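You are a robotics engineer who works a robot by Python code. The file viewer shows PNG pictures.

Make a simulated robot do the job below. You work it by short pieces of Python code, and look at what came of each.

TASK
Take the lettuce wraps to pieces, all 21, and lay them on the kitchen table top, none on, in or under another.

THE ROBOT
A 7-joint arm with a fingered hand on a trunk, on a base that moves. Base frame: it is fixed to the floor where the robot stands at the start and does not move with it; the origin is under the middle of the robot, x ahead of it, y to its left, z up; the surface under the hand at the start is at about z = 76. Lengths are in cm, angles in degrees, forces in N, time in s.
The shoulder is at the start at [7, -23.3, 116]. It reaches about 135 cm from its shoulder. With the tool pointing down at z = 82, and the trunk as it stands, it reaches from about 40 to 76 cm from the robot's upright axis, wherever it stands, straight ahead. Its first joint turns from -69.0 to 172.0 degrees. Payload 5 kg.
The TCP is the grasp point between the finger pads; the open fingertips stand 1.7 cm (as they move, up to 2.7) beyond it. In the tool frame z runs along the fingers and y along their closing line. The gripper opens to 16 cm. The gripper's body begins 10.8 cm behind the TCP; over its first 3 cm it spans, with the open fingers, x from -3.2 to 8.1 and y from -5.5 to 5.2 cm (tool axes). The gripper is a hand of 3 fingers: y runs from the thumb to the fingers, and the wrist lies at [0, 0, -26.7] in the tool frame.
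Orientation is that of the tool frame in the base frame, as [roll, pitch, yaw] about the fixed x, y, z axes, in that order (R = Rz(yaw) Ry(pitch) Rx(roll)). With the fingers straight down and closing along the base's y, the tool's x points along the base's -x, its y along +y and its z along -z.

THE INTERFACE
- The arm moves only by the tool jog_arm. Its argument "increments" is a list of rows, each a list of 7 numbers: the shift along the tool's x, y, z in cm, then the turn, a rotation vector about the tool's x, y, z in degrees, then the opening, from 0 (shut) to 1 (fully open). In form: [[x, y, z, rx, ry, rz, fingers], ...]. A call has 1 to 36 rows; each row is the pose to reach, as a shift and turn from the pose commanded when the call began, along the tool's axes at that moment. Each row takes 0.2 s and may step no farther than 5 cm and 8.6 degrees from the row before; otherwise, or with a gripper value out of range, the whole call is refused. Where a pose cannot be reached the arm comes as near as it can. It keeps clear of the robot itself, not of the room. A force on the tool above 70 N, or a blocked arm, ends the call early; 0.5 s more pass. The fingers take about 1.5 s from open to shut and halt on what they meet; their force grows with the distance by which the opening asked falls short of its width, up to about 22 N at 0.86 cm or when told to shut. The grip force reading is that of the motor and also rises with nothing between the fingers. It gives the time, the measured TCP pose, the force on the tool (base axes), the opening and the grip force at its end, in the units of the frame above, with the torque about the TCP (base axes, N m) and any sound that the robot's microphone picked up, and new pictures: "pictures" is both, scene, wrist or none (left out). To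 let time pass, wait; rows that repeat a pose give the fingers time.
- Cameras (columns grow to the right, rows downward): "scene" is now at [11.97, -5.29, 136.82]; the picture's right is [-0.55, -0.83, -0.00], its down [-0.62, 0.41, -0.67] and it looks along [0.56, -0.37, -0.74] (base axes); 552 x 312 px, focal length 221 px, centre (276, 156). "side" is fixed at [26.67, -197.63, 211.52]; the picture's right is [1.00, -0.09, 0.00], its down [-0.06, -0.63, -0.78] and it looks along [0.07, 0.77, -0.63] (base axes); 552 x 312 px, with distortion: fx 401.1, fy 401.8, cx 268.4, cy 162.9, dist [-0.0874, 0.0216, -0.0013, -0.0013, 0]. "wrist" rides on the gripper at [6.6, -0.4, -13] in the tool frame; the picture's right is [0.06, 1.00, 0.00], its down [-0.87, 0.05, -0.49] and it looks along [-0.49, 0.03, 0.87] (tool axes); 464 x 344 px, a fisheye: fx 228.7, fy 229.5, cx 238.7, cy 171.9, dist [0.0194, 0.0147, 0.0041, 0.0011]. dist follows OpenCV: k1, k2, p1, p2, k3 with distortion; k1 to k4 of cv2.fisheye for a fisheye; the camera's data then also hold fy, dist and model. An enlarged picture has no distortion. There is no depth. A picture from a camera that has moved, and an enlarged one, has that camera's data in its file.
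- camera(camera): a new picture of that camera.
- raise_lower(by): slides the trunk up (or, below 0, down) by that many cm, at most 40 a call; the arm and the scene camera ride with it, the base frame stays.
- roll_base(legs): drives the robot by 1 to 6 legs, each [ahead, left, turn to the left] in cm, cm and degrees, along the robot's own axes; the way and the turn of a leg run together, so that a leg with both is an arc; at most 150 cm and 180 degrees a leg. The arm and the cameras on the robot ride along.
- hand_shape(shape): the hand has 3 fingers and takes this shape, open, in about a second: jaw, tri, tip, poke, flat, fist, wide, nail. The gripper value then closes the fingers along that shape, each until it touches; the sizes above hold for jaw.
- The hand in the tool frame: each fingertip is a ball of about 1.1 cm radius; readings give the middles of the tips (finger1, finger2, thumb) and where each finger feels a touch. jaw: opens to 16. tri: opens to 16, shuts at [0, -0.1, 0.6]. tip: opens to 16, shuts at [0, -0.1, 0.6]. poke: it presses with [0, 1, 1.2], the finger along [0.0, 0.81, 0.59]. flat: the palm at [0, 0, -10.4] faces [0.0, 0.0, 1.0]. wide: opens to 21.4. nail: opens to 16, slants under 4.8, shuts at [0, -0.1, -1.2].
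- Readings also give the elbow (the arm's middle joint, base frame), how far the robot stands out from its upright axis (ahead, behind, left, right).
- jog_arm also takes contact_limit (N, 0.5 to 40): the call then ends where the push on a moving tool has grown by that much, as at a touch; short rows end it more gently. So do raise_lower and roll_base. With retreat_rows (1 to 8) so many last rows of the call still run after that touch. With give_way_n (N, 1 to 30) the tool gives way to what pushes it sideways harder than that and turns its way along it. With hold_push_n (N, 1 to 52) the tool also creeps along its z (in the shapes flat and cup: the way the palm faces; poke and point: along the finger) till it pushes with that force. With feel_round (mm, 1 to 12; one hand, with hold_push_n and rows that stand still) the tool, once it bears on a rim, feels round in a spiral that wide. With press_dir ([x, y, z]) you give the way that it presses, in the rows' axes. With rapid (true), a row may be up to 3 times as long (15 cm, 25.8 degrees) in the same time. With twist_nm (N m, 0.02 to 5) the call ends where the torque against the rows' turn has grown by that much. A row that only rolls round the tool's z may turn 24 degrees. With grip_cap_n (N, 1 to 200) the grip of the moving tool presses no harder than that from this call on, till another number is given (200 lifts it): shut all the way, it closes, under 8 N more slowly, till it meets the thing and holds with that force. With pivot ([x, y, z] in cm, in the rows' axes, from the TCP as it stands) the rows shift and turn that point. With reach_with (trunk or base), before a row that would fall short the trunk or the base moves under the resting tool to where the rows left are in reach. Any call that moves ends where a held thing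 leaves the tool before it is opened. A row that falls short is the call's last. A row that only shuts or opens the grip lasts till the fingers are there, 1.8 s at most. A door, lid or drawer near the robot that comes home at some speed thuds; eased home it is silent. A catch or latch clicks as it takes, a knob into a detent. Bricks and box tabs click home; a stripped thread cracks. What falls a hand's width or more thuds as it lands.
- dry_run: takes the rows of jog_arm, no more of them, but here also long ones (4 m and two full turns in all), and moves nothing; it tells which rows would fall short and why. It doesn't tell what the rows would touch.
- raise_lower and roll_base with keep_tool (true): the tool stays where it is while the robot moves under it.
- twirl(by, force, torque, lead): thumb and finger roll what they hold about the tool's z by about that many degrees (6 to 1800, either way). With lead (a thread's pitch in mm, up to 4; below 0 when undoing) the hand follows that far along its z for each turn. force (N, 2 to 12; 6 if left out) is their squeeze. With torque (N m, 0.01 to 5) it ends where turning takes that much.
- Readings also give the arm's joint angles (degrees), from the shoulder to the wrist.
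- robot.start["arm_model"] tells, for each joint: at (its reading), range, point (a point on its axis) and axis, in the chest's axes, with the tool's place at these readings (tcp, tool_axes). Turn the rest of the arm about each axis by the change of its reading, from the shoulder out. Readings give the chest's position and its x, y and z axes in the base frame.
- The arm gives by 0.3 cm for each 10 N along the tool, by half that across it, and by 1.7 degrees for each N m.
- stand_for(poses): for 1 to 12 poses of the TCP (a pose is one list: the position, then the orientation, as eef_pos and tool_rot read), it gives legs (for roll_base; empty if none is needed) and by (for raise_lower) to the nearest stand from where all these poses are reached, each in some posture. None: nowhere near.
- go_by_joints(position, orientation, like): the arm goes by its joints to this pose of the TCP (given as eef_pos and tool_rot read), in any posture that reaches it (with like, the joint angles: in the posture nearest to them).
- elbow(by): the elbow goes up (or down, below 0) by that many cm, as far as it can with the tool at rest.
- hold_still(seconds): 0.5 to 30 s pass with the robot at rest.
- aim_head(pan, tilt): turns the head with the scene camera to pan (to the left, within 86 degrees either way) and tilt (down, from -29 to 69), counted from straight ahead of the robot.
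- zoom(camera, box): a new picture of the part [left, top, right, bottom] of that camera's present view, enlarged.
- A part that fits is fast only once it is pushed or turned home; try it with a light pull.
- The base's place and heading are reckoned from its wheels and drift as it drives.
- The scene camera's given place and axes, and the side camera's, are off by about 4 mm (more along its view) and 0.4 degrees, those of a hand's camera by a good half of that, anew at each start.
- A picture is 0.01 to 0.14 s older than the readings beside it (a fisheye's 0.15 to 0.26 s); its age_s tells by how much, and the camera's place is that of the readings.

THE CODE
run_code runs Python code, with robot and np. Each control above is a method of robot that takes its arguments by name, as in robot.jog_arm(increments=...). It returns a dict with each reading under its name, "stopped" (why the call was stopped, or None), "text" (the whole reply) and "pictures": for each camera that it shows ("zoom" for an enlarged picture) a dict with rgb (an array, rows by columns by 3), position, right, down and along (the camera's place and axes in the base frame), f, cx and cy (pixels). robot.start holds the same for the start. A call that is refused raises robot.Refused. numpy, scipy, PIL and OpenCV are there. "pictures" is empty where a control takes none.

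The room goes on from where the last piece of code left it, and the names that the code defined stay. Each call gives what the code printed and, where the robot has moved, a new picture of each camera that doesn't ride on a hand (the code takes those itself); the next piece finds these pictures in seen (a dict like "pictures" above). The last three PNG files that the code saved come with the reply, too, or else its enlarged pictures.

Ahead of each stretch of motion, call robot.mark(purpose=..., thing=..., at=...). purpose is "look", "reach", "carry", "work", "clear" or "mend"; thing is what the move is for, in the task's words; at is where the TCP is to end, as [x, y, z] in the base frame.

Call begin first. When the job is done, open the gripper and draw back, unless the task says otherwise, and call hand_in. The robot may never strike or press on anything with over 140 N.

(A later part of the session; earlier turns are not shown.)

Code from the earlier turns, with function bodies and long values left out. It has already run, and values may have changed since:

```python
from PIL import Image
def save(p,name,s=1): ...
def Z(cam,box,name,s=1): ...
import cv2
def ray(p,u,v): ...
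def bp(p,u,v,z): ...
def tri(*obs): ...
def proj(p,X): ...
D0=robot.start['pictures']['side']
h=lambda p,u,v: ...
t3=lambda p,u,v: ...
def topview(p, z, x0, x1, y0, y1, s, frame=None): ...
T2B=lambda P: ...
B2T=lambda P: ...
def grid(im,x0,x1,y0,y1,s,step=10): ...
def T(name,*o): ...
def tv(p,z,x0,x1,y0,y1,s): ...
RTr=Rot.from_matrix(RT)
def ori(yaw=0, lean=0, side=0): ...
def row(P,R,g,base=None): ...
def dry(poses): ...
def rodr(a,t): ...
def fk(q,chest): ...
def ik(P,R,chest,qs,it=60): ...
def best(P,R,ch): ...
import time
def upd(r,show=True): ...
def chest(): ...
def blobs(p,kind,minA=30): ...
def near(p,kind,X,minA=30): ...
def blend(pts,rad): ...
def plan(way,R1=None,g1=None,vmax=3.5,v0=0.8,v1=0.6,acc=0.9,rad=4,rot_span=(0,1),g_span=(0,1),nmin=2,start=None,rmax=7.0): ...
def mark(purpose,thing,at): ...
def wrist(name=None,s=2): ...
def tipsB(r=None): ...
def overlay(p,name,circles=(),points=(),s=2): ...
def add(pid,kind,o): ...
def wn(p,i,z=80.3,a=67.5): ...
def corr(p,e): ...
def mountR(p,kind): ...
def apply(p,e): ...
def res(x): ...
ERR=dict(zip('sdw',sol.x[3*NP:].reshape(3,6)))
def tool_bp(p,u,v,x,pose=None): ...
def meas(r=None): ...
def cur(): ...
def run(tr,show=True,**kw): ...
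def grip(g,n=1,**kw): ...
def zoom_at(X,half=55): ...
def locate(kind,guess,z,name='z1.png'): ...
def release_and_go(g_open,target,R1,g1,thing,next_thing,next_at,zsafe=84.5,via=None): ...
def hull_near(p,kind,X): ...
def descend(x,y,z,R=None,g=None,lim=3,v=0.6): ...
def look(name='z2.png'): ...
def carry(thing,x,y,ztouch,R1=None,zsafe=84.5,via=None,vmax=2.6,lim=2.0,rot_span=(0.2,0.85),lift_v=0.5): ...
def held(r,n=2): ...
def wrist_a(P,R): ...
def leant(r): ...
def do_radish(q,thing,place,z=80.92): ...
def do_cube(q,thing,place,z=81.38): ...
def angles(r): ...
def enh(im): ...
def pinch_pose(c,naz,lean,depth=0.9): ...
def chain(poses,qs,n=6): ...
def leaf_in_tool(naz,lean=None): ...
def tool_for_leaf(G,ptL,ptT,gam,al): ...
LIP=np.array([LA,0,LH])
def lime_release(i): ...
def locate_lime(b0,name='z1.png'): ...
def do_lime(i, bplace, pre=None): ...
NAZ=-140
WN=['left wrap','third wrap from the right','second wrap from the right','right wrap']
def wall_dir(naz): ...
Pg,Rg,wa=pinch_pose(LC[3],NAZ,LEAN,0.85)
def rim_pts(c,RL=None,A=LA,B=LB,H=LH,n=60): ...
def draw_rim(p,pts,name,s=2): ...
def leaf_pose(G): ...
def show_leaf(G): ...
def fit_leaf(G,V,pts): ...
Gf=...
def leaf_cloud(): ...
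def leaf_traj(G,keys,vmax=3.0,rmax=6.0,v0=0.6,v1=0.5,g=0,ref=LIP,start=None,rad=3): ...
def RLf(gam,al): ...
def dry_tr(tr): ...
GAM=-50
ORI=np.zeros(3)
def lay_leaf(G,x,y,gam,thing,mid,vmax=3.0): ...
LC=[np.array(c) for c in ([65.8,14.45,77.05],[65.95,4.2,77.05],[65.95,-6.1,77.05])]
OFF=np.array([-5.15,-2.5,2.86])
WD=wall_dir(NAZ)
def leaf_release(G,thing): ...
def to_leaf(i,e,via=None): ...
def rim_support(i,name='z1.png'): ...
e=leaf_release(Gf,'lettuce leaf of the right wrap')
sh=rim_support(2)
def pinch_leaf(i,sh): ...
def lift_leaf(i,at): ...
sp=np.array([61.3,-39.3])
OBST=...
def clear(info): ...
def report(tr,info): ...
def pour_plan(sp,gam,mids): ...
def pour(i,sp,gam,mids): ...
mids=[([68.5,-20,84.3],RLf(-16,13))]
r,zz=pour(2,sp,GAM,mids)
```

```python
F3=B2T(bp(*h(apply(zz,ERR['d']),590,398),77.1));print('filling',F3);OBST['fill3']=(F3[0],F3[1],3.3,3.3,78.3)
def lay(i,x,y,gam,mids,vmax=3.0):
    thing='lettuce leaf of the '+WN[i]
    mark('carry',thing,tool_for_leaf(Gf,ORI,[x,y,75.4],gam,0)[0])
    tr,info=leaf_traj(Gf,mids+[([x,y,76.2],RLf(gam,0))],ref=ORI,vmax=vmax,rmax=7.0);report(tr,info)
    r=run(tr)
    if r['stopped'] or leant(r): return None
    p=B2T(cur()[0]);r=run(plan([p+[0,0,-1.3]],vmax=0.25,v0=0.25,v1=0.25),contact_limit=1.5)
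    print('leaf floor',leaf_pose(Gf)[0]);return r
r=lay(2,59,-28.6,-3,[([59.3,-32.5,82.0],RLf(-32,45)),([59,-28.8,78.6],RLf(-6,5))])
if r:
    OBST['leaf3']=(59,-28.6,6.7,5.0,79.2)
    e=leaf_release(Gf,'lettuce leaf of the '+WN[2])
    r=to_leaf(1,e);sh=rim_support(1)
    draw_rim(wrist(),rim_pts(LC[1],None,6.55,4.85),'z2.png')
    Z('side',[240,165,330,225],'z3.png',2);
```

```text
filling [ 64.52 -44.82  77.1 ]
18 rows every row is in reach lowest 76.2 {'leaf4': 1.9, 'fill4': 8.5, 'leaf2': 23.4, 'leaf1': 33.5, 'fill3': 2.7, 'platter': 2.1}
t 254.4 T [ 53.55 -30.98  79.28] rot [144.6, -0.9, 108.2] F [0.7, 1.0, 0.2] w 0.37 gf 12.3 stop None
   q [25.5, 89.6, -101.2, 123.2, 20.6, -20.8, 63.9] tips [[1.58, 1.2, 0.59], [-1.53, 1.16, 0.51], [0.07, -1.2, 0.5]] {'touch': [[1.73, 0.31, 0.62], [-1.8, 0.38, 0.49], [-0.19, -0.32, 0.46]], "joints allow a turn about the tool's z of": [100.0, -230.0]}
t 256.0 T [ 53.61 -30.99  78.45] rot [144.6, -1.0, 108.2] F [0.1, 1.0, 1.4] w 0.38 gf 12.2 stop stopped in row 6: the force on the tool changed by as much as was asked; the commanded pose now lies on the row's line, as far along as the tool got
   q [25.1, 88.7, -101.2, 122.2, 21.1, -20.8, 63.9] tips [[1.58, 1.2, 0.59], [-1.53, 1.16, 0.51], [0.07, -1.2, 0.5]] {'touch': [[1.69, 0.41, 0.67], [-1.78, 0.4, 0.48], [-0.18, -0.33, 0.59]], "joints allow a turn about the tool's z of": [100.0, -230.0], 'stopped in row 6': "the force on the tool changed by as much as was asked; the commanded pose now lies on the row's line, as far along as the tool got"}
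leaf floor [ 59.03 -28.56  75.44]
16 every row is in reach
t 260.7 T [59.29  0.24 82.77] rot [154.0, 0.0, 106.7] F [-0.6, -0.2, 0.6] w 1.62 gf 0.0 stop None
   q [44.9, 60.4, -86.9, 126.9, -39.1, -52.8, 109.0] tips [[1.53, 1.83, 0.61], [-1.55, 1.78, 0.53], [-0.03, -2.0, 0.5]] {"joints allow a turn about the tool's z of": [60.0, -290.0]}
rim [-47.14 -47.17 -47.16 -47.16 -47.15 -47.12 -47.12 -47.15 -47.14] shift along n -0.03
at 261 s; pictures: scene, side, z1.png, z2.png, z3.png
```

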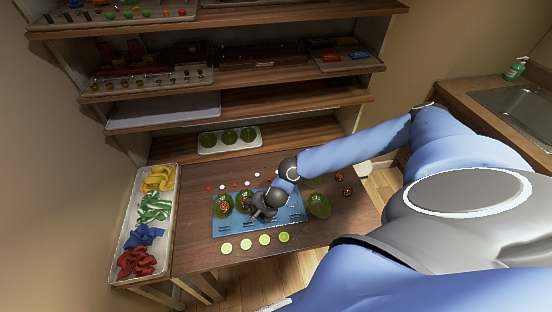

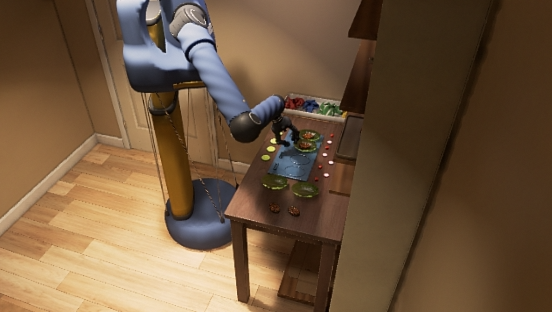

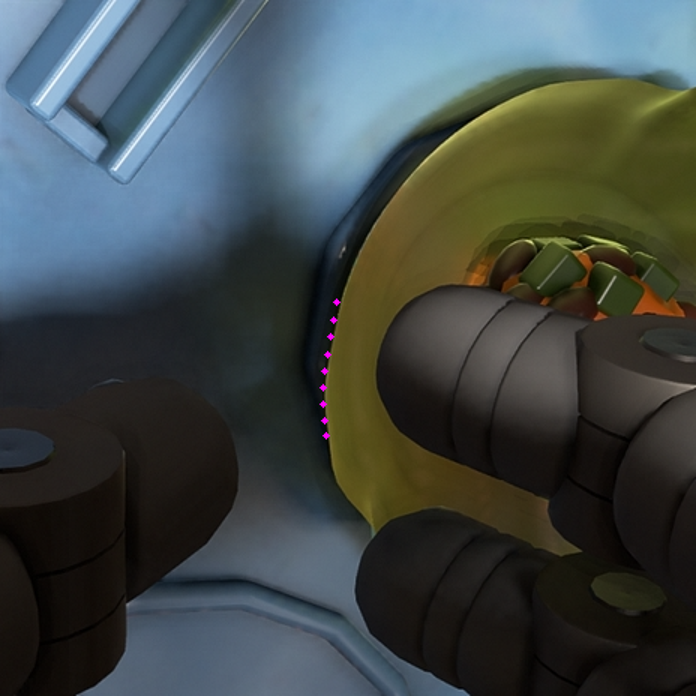

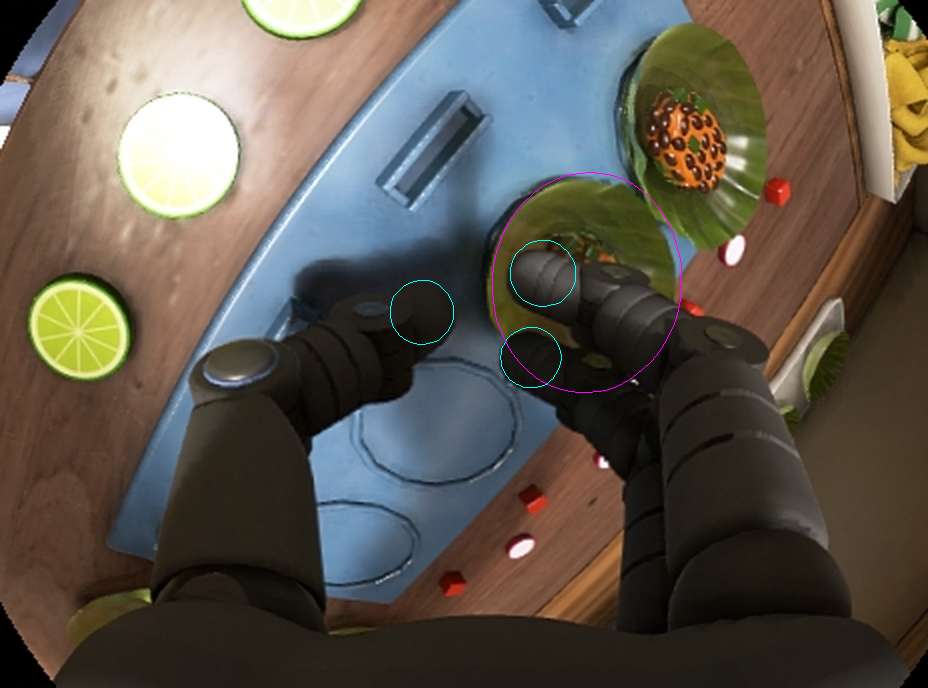

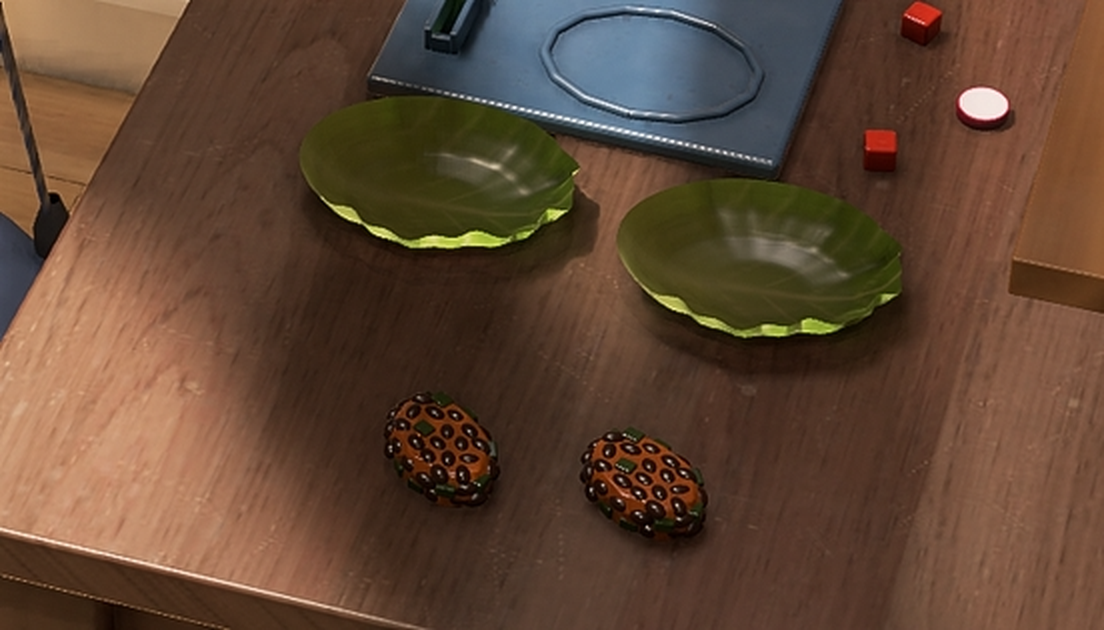

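```python
sp=np.array([53.2,-39.8])
r=pinch_leaf(1,0.6*sh)
if r:
    r=lift_leaf(1,tool_for_leaf(Gf,LIP,[*sp,76.5],GAM,64)[0]);V=show_leaf(Gf)
    del OBST['leaf2']
    mids=[([64,-14,84.6],RLf(-14,10)),([56.5,-32,83.3],RLf(-36,24))]
    tr,tr2=pour_plan(sp,GAM,mids)
    for sp2 in ([45.4,-39.8],):
        print(dry([tool_for_leaf(Gf,LIP,[*sp2,z],GAM,al) for z,al in ((83,24),(79.2,40),(76.7,63),(76.5,79))]))
    print(dry([tool_for_leaf(Gf,ORI,[x,28.3,z],0,0) for x,z in ((69,82),(69,75.4),(54,75.4))]))
```

```text
t 262.6 T [60.8   1.64 79.84] rot [154.1, -0.1, 106.6] F [0.2, -0.1, 2.1] w 1.62 gf 0.1 stop None
   q [44.7, 58.2, -87.9, 122.7, -35.9, -51.7, 106.0] tips [[1.53, 1.83, 0.61], [-1.55, 1.78, 0.53], [0.0, -1.89, 0.45]] {'touch': [None, None, [0.04, -2.19, 1.93]], "joints allow a turn about the tool's z of": [70.0, -290.0]}
t 263.7 T [60.85  1.64 79.86] rot [154.0, -0.1, 106.7] F [1.1, -0.2, -0.7] w 0.61 gf 12.1 stop None
   q [44.7, 58.2, -87.9, 122.7, -35.7, -51.7, 105.8] tips [[1.46, 1.13, 0.58], [-1.54, 1.2, 0.57], [0.01, -1.26, 0.37]] {'mean force': [0.16, -0.22, 0.57], 'touch': [[1.68, 0.58, 0.7], [-1.79, 0.43, 0.62], [-0.3, -0.42, 0.27]], "joints allow a turn about the tool's z of": [70.0, -290.0]}
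contact angles [11, 4, -6]
t 265.4 T [60.77  1.48 84.79] rot [154.0, -0.2, 106.7] F [-0.4, 0.5, 0.3] w 0.54 gf 11.6 stop None
   q [47.6, 59.4, -85.5, 127.2, -45.7, -51.6, 114.5] tips [[1.46, 1.13, 0.58], [-1.54, 1.2, 0.57], [-0.03, -1.23, 0.38]] {'touch': [[1.67, 0.4, 0.51], [-1.86, 0.47, 0.56], [-0.24, -0.22, 0.38]], "joints allow a turn about the tool's z of": [60.0, -290.0]}
31 rows every row is in reach lowest 76.3 {'leaf4': 8.7, 'fill4': 16.0, 'leaf1': 3.4, 'fill3': 8.3, 'leaf3': 1.8, 'platter': 2.2}
every row is in reach
fingertips at the last pose, as now bent (base frame): [[24.7, -52.8, 88.1], [22.8, -53.8, 86.1], [21.9, -52.3, 88.3]]
every row is in reach
fingertips at the last pose, as now bent (base frame): [[55.6, 6.0, 78.5], [56.7, 3.2, 78.4], [54.2, 3.9, 77.3]]
at 265 s; pictures: scene, side, z1.png, z2.png, z3.png
```

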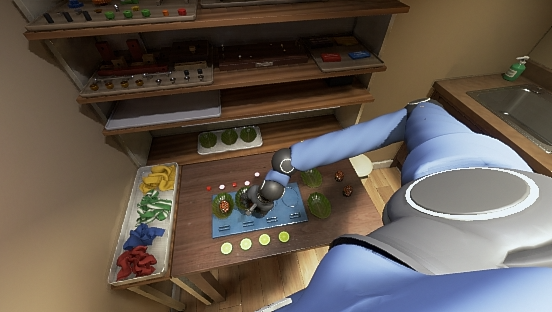

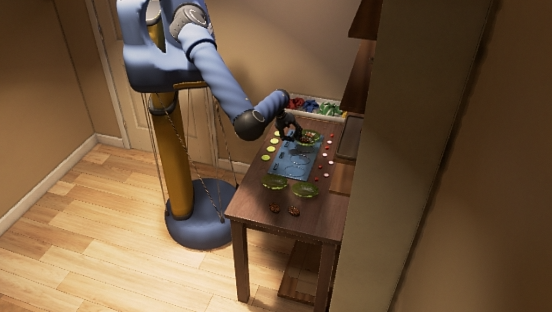

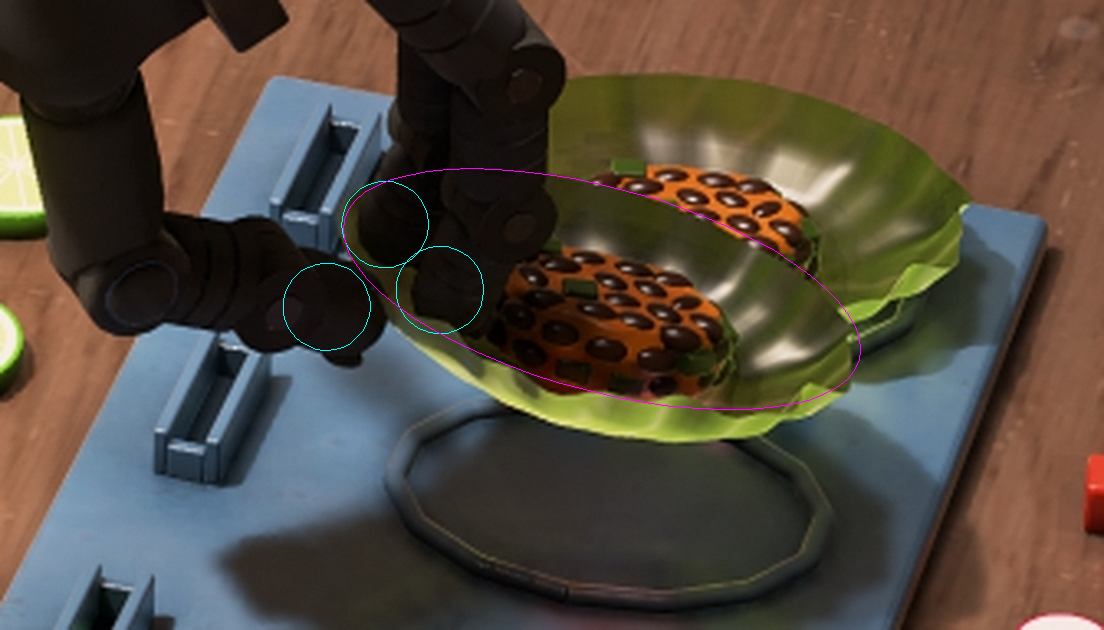

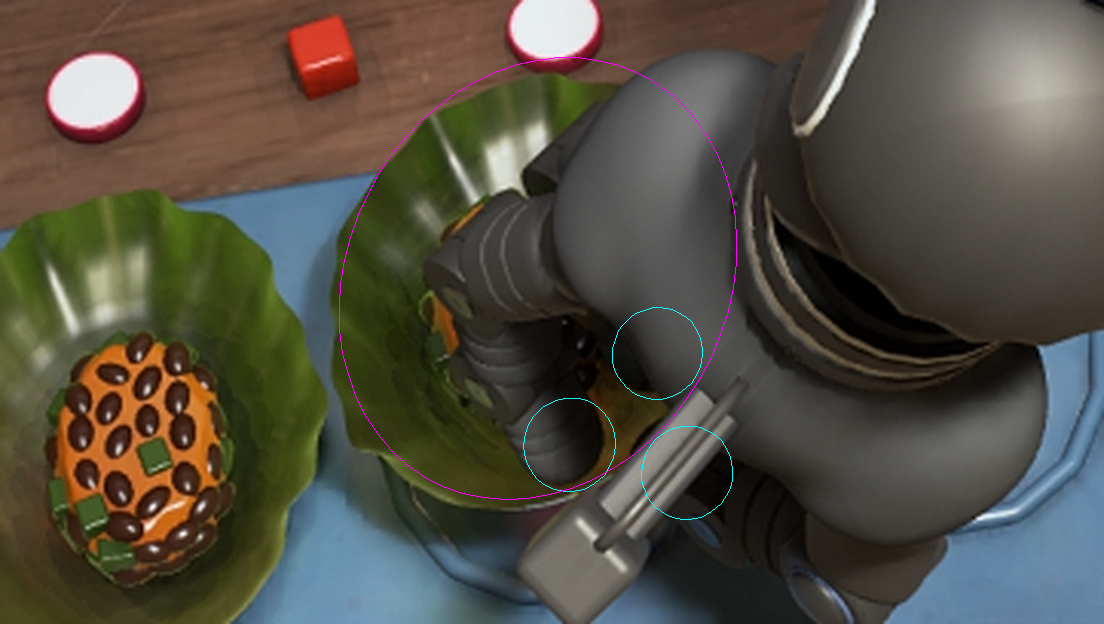

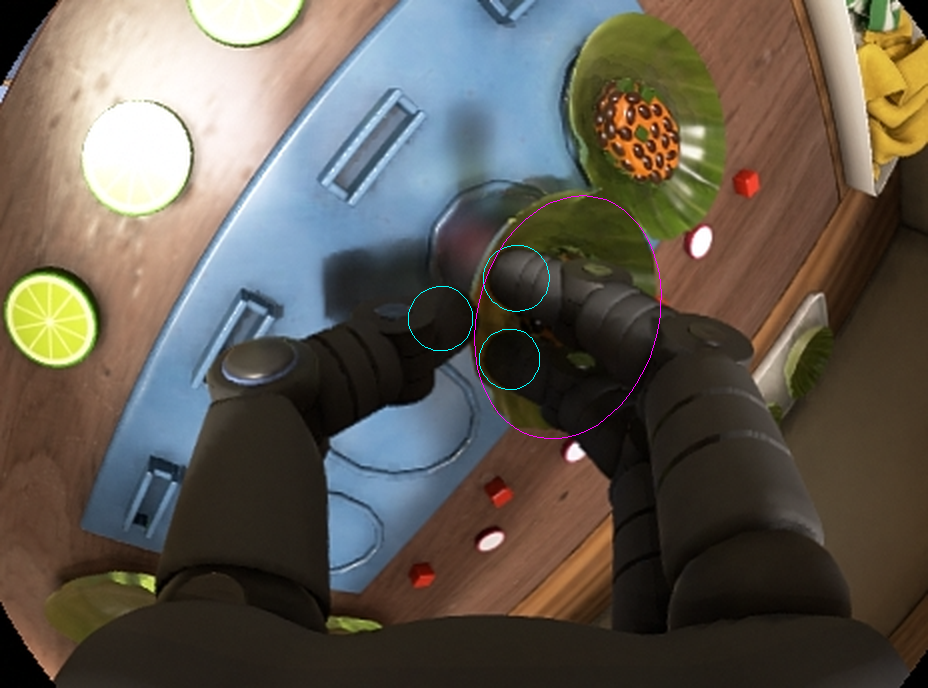

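```python
mids=[([64,-14,84.8],RLf(-14,10)),([56,-32,83.8],RLf(-36,24))]
r,zz=pour(1,sp,GAM,mids);wrist('z2.png')
```

```text
31 rows every row is in reach lowest 76.3 {'leaf4': 9.2, 'fill4': 16.0, 'leaf1': 3.4, 'fill3': 8.3, 'leaf3': 2.1, 'platter': 2.2}
t 271.9 T [ 49.66 -39.84  88.02] rot [-139.6, -43.6, 26.0] F [0.4, 0.9, -0.1] w 0.54 gf 12.5 stop None
   q [26.6, 97.7, -93.7, 104.3, -4.4, 47.4, 146.7] tips [[1.46, 1.13, 0.58], [-1.54, 1.2, 0.57], [-0.03, -1.23, 0.38]] {'touch': [[1.7, 0.4, 0.56], [-1.74, 0.37, 0.51], [-0.18, -0.32, 0.36]], "joints allow a turn about the tool's z of": [20.0, -320.0]}
at 272 s; pictures: scene, side, z1.png, z2.png
```

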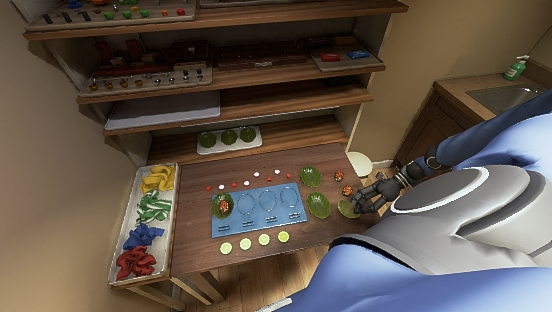

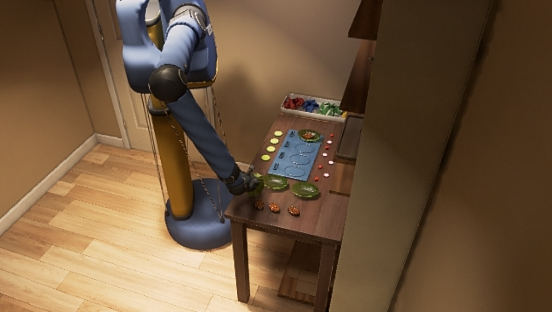

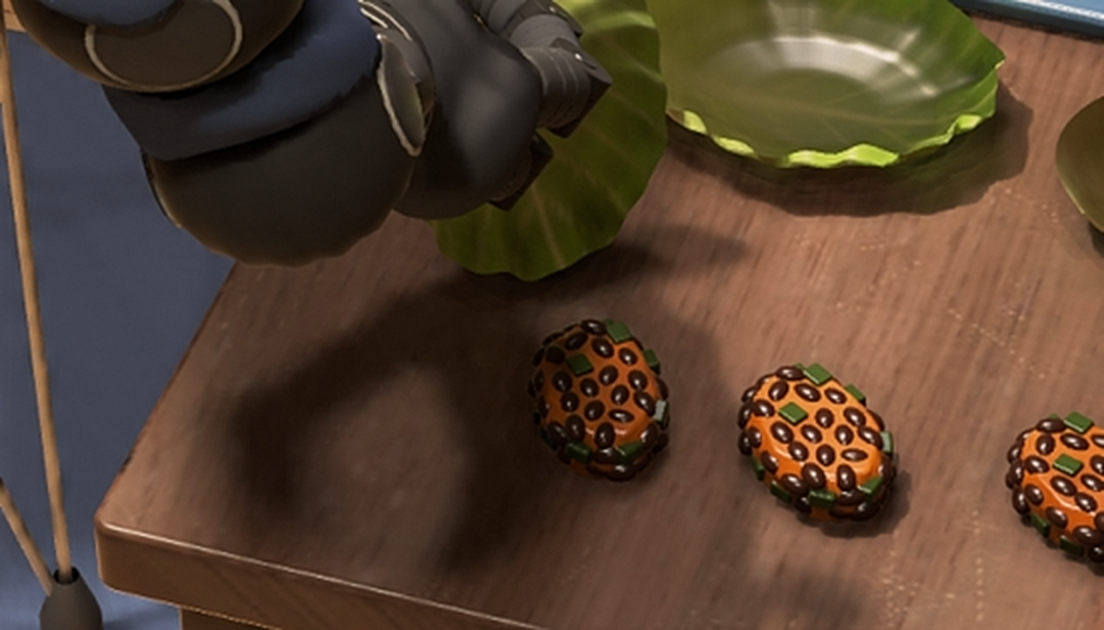

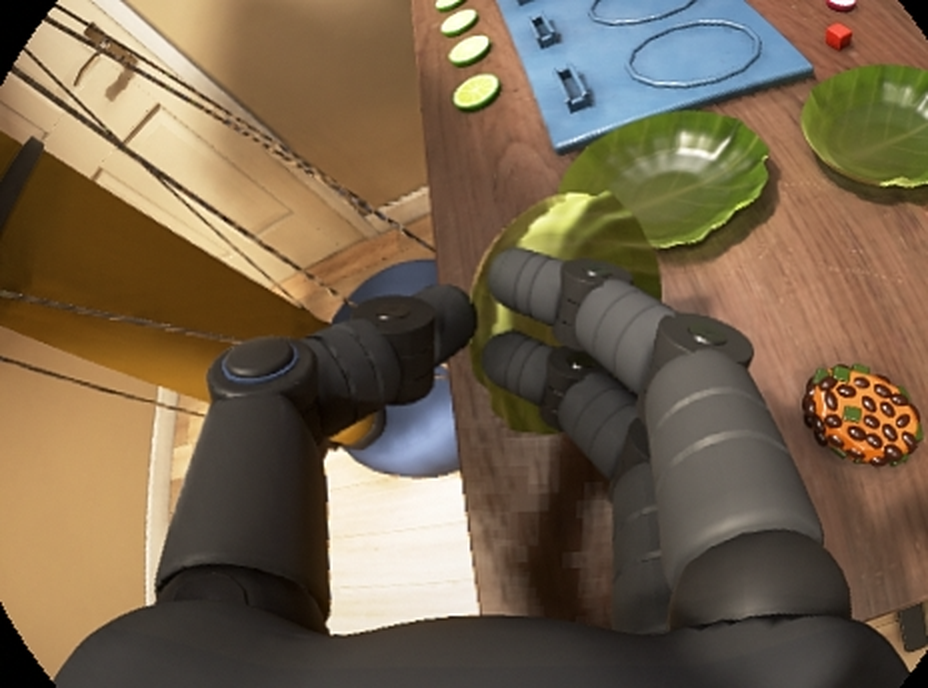

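```python
F2=B2T(bp(*h(apply(zz,ERR['d']),600,400),77.1));print('filling',F2);OBST['fill2']=(F2[0],F2[1],3.3,3.3,78.3)
OBST['cube1']=(78.1,21,1.2,1.2,77.6);OBST['tray']=(70,46,30,8.5,84)
r=lay(1,70,28.3,0,[([52.5,-33,85.5],RLf(-38,55)),([61,-5,85.5],RLf(-14,14)),([69,22.5,83.3],RLf(-1,1)),([70,28.2,80.3],RLf(0,0))],vmax=4.0)
if r:
    OBST['leaf2']=(70,28.3,6.7,5.0,79.2)
    e=leaf_release(Gf,'lettuce leaf of the '+WN[1])
    LC[0][2]=77.15
    r=to_leaf(0,e);sh=rim_support(0)
    draw_rim(wrist(),rim_pts(LC[0],None,6.55,4.85),'z2.png')
    Z('scene',[170,165,260,250],'z3.png',2);
```

```text
filling [ 57.08 -45.22  77.1 ]
28 rows every row is in reach lowest 76.2 {'leaf4': 6.9, 'fill4': 14.9, 'leaf1': 3.2, 'fill3': 7.6, 'leaf3': 3.0, 'fill2': 2.7, 'cube1': 4.3, 'tray': 4.3, 'platter': 3.5}
t 277.8 T [64.77 25.52 79.02] rot [145.2, -1.0, 111.3] F [0.1, 0.1, 0.7] w 0.53 gf 12.2 stop None
   q [43.4, 37.4, -82.0, 108.3, -29.8, -55.6, 94.9] tips [[1.46, 1.13, 0.58], [-1.54, 1.2, 0.57], [-0.01, -1.25, 0.38]] {'touch': [[1.69, 0.44, 0.57], [-1.8, 0.36, 0.51], [-0.19, -0.27, 0.42]], "joints allow a turn about the tool's z of": [180.0, -310.0]}
t 279.4 T [64.8  25.54 78.4 ] rot [145.0, -0.9, 111.4] F [-0.3, -1.1, 0.0] w 0.48 gf 12.6 stop stopped in row 5: the force on the tool changed by as much as was asked; the commanded pose now lies on the row's line, as far along as the tool got
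   q [43.1, 37.3, -82.4, 107.7, -28.3, -55.3, 93.7] tips [[1.49, 1.18, 0.65], [-1.48, 1.13, 0.47], [-0.01, -1.25, 0.38]] {'touch': [[1.7, 0.33, 0.61], [-1.81, 0.3, 0.54], [-0.22, -0.37, 0.43]], "joints allow a turn about the tool's z of": [180.0, -310.0], 'stopped in row 5': "the force on the tool changed by as much as was asked; the commanded pose now lies on the row's line, as far along as the tool got"}
leaf floor [70.06 28.26 75.35]
10 every row is in reach
t 282.8 T [58.94 10.69 82.95] rot [153.9, -0.1, 106.6] F [0.1, 0.8, 0.3] w 1.64 gf 0.0 stop None
   q [40.4, 47.0, -75.4, 122.5, -57.9, -58.1, 121.0] tips [[1.51, 1.7, 0.62], [-1.49, 1.8, 0.68], [0.05, -1.95, 0.54]] {"joints allow a turn about the tool's z of": [60.0, -320.0]}
rim [-53.86 -53.88 -53.88 -53.88 -53.84 -53.84 -53.84 -53.84 -53.88] shift along n -0.27
at 283 s; pictures: scene, side, z1.png, z2.png, z3.png
```

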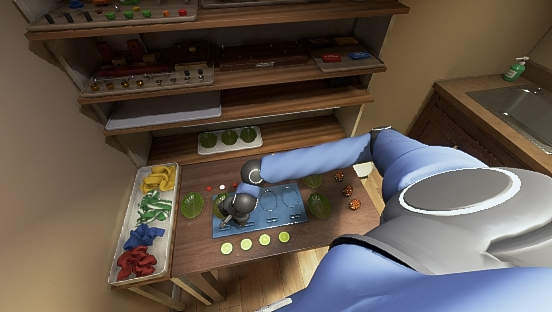

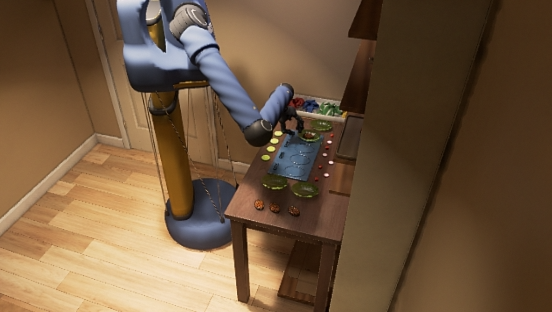

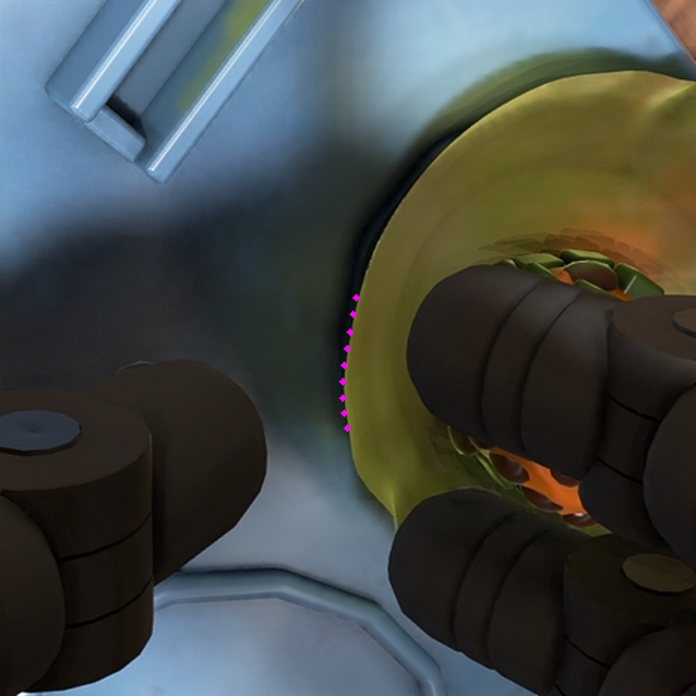

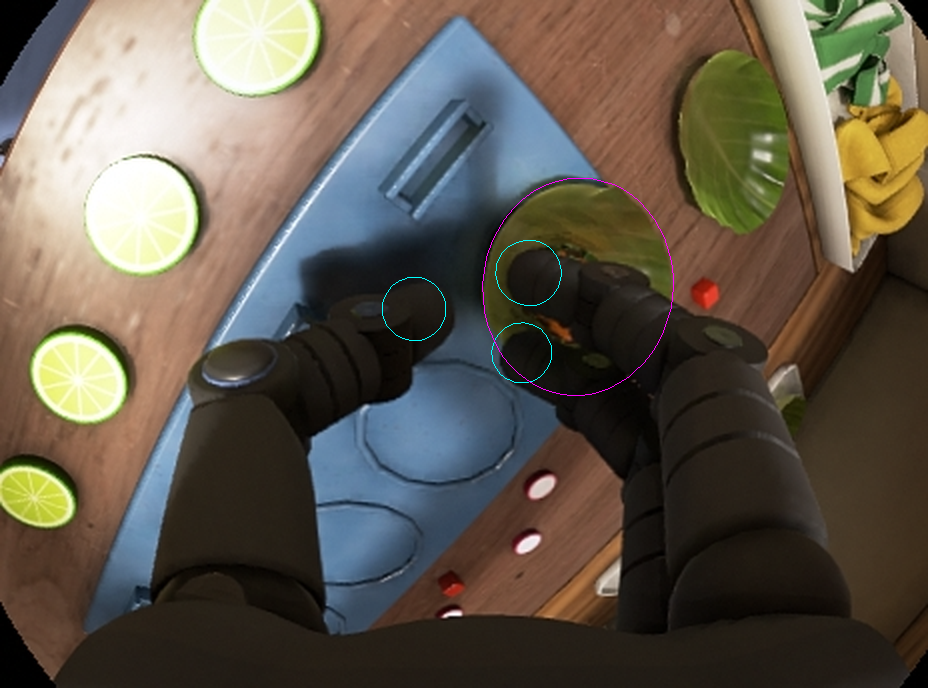

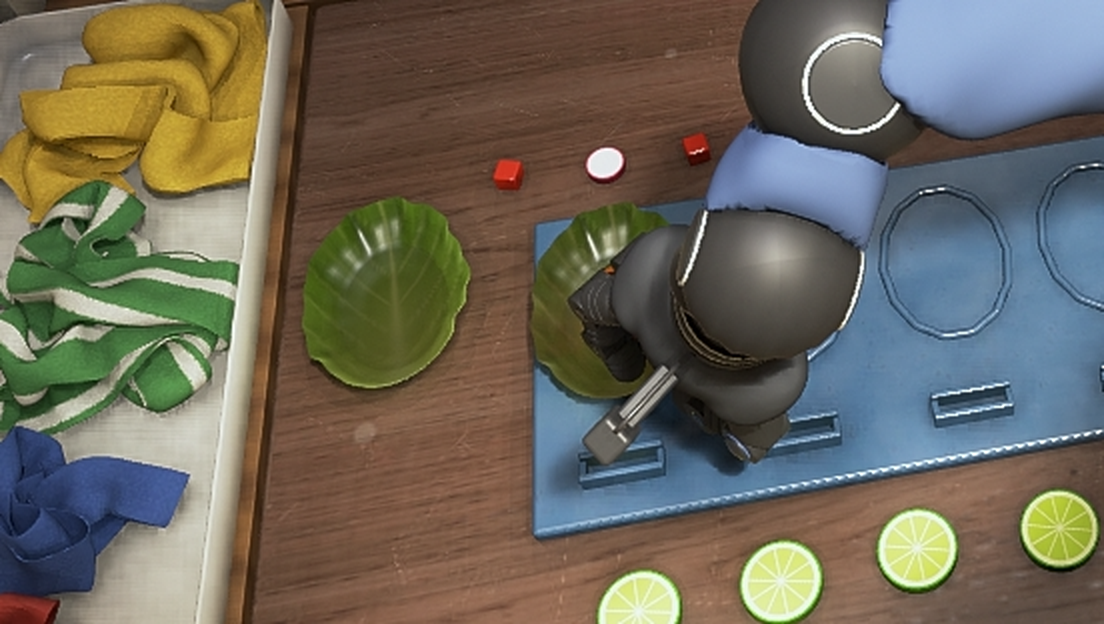

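```python
import inspect
print(cur())
print(OBST.keys())
print(sh, GAM, LIP)
```

```text
(array([ 58.4 , -13.58,  82.94]), Rotation.from_matrix(array([[-0.29,  0.86,  0.42],
                            [ 0.96,  0.26,  0.13],
                            [ 0.  ,  0.44, -0.9 ]])))
dict_keys(['leaf4', 'fill4', 'leaf1', 'fill3', 'leaf3', 'fill2', 'cube1', 'tray', 'leaf2'])
[ 0.2   0.17 -0.  ] -50 [6.4 0.  3. ]
at 283 s; pictures: none, as the robot has not moved
```

```python
sp=np.array([45.4,-39.8])
r=pinch_leaf(0,0.6*sh)
if r is not None:
    r=lift_leaf(0,tool_for_leaf(Gf,LIP,[*sp,76.5],GAM,64)[0])
    o=show_leaf(Gf)
    OBST.pop('leaf1',None)
    mids=[([61,-10,84.8],RLf(-14,10)),([49,-32,83.8],RLf(-36,24))]
    tr,tr2=pour_plan(sp,GAM,mids)
    print(len(tr),len(tr2))
```

```text
t 284.8 T [60.62 11.99 79.93] rot [153.9, -0.1, 106.6] F [0.4, 0.0, 0.1] w 1.64 gf 0.1 stop None
   q [39.1, 45.8, -75.8, 117.9, -51.0, -57.3, 113.5] tips [[1.51, 1.7, 0.62], [-1.49, 1.8, 0.68], [0.05, -1.95, 0.54]] {"joints allow a turn about the tool's z of": [150.0, -310.0]}
t 286.1 T [60.63 12.12 80.01] rot [153.8, -0.1, 106.6] F [-0.1, 0.2, 0.2] w 0.3 gf 8.5 stop None
   q [39.1, 45.8, -75.8, 117.9, -50.9, -57.3, 113.4] tips [[1.51, 1.2, 0.65], [-1.48, 1.04, 0.66], [0.0, -1.39, 0.39]] {'mean force': [-0.07, -0.09, 0.37], 'touch': [[1.77, 0.43, 0.8], [-1.8, 0.26, 0.67], [-0.24, -0.46, 0.42]], "joints allow a turn about the tool's z of": [150.0, -310.0]}
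contact angles [10, 1, 2]
t 287.7 T [60.72 11.67 85.12] rot [153.8, -0.1, 106.6] F [0.3, -0.8, -0.6] w 0.28 gf 8.8 stop None
   q [42.7, 45.9, -74.0, 122.3, -63.3, -56.3, 125.2] tips [[1.61, 1.25, 0.71], [-1.53, 1.07, 0.66], [0.03, -1.3, 0.44]] {'touch': [[1.7, 0.35, 0.57], [-1.84, 0.32, 0.46], [-0.23, -0.38, 0.52]], "joints allow a turn about the tool's z of": [50.0, -310.0]}
35 rows every row is in reach lowest 76.3 {'leaf4': 13.0, 'fill4': 23.3, 'fill3': 15.0, 'leaf3': 4.3, 'fill2': 8.9, 'cube1': 9.7, 'tray': 19.7, 'leaf2': 7.3, 'platter': 2.3}
26 9
at 288 s; pictures: scene, side, z1.png, z2.png, z3.png
```

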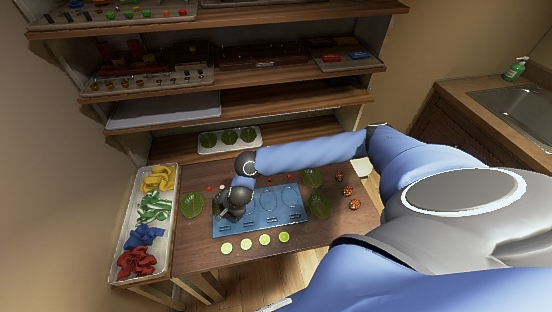

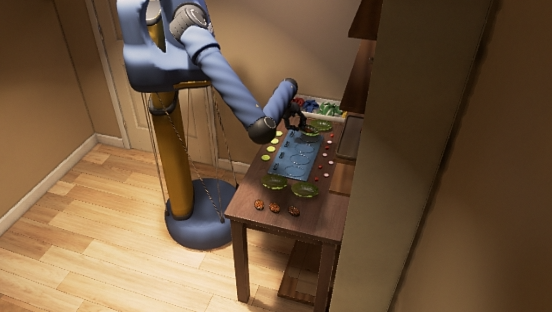

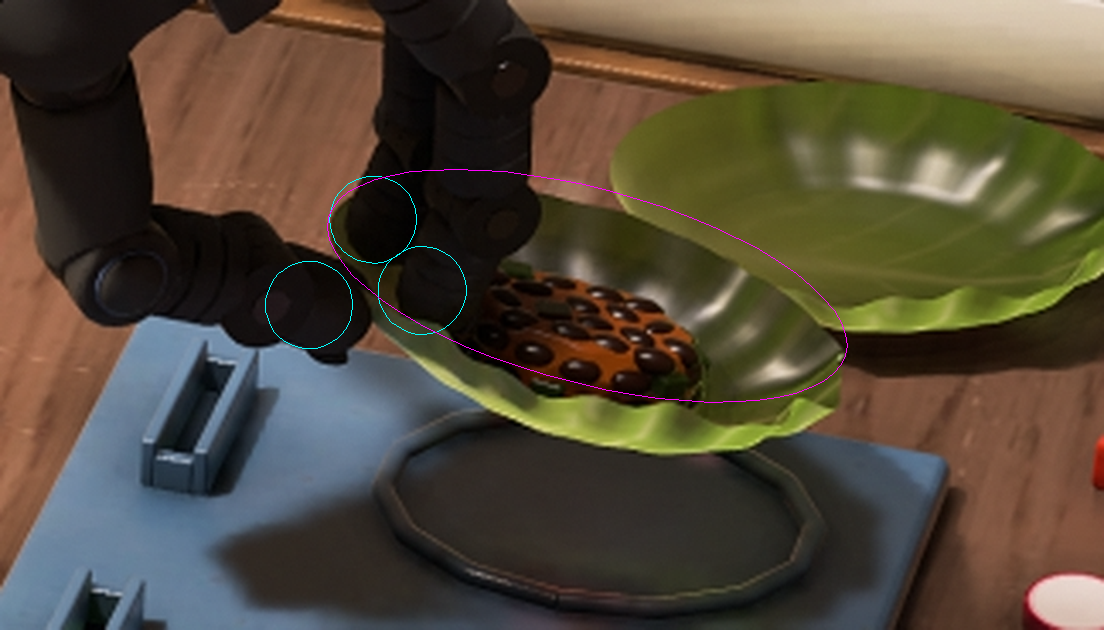

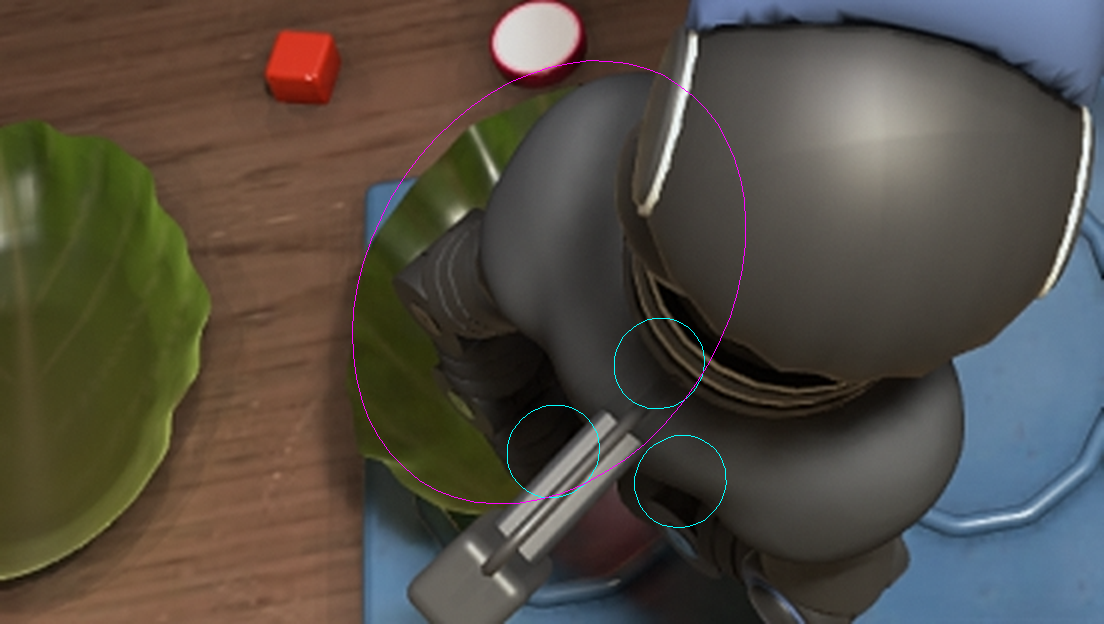

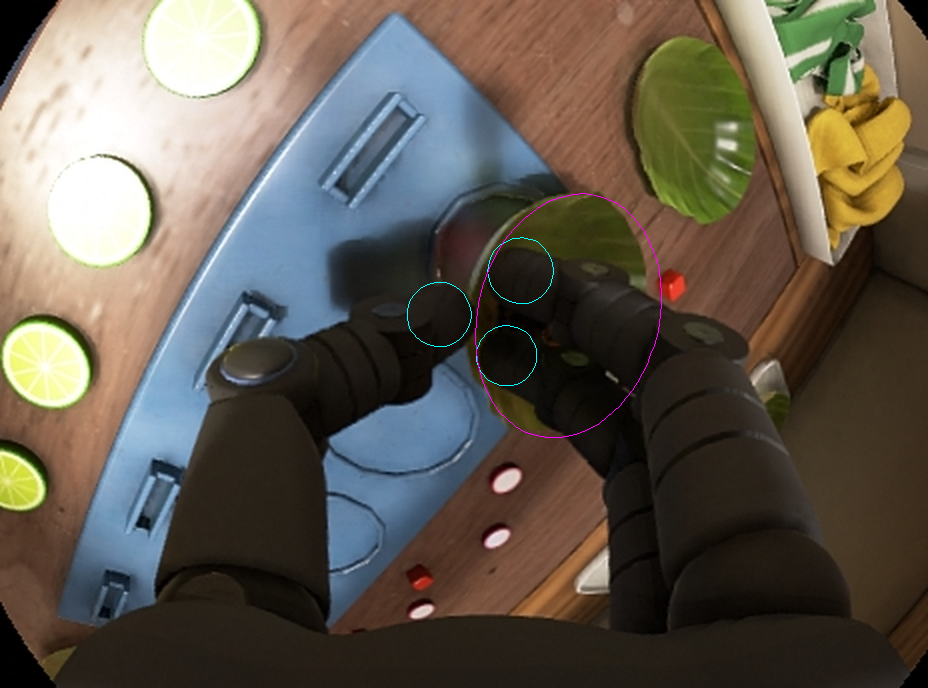

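```python
import types
names=[k for k,v in globals().items() if isinstance(v,types.FunctionType)]
print(names)
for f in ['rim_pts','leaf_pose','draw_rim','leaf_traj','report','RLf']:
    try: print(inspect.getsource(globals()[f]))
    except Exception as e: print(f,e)
print(Gf[0],Gf[1].as_euler('xyz',degrees=True), OFF, ORI)
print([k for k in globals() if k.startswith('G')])
```

```text
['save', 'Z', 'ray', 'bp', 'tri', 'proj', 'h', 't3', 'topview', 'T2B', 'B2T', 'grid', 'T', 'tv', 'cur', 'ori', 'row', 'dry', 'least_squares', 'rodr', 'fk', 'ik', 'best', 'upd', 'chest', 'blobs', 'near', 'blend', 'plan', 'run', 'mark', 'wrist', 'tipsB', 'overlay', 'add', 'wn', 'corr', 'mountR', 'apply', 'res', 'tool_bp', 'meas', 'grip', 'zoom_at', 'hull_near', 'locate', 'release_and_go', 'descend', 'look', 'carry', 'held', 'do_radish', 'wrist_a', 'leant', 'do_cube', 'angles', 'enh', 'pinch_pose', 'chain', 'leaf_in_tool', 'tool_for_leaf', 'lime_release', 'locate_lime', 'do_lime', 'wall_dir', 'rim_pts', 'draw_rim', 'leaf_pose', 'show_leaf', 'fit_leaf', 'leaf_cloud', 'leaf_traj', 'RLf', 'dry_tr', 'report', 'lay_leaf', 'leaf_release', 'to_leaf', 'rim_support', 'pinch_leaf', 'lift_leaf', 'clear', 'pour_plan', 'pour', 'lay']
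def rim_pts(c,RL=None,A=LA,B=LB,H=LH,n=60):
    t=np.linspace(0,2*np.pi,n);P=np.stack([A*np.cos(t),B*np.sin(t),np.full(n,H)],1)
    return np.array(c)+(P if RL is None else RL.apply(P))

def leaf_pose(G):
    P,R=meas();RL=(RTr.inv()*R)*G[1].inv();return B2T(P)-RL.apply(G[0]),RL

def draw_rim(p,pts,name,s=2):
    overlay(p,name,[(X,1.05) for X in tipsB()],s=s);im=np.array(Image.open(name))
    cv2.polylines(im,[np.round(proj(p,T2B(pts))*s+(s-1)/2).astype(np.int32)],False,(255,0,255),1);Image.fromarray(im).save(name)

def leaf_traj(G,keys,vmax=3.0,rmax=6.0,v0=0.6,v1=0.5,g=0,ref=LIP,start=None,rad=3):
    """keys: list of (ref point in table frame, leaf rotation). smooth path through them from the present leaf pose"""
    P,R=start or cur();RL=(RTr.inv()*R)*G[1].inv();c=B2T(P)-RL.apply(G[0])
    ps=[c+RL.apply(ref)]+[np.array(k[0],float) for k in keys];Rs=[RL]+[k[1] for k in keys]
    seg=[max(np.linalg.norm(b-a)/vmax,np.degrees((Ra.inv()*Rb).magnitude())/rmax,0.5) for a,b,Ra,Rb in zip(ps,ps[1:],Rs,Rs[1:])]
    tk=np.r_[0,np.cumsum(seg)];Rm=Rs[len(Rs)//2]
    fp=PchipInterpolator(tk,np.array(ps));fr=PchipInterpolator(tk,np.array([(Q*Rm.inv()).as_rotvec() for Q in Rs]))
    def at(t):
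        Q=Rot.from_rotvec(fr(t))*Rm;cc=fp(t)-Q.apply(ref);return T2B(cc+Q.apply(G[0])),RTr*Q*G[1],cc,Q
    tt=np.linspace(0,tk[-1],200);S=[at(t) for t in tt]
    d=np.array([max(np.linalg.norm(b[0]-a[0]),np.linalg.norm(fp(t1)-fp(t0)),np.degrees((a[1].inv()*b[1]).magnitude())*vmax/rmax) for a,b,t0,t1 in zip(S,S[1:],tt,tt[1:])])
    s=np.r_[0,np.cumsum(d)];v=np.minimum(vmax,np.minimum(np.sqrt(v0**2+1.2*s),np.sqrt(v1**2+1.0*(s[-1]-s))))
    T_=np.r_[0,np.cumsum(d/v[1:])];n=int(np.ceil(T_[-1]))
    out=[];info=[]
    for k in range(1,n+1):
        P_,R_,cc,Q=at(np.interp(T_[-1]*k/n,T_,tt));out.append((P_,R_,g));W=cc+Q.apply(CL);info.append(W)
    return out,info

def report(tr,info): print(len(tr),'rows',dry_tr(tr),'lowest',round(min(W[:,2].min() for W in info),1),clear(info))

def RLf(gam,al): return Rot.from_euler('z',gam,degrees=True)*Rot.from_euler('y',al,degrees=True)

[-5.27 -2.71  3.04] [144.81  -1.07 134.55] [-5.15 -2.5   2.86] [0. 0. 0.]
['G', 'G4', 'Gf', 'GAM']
at 288 s; pictures: none, as the robot has not moved
```

```python
print({k:(np.asarray(v['rgb']).shape) for k,v in o.items()})
for k in ('side','scene','wrist'):
    im=np.asarray(o[k]['rgb']).astype(np.uint8)
    Image.fromarray(im).resize((im.shape[1]*2,im.shape[0]*2),Image.LANCZOS).save({'side':'z1.png','scene':'z2.png','wrist':'z3.png'}[k])
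```

```text
{'side': (315, 552, 3), 'scene': (312, 552, 3), 'wrist': (344, 464, 3)}
at 288 s; pictures: z1.png, z2.png, z3.png
```

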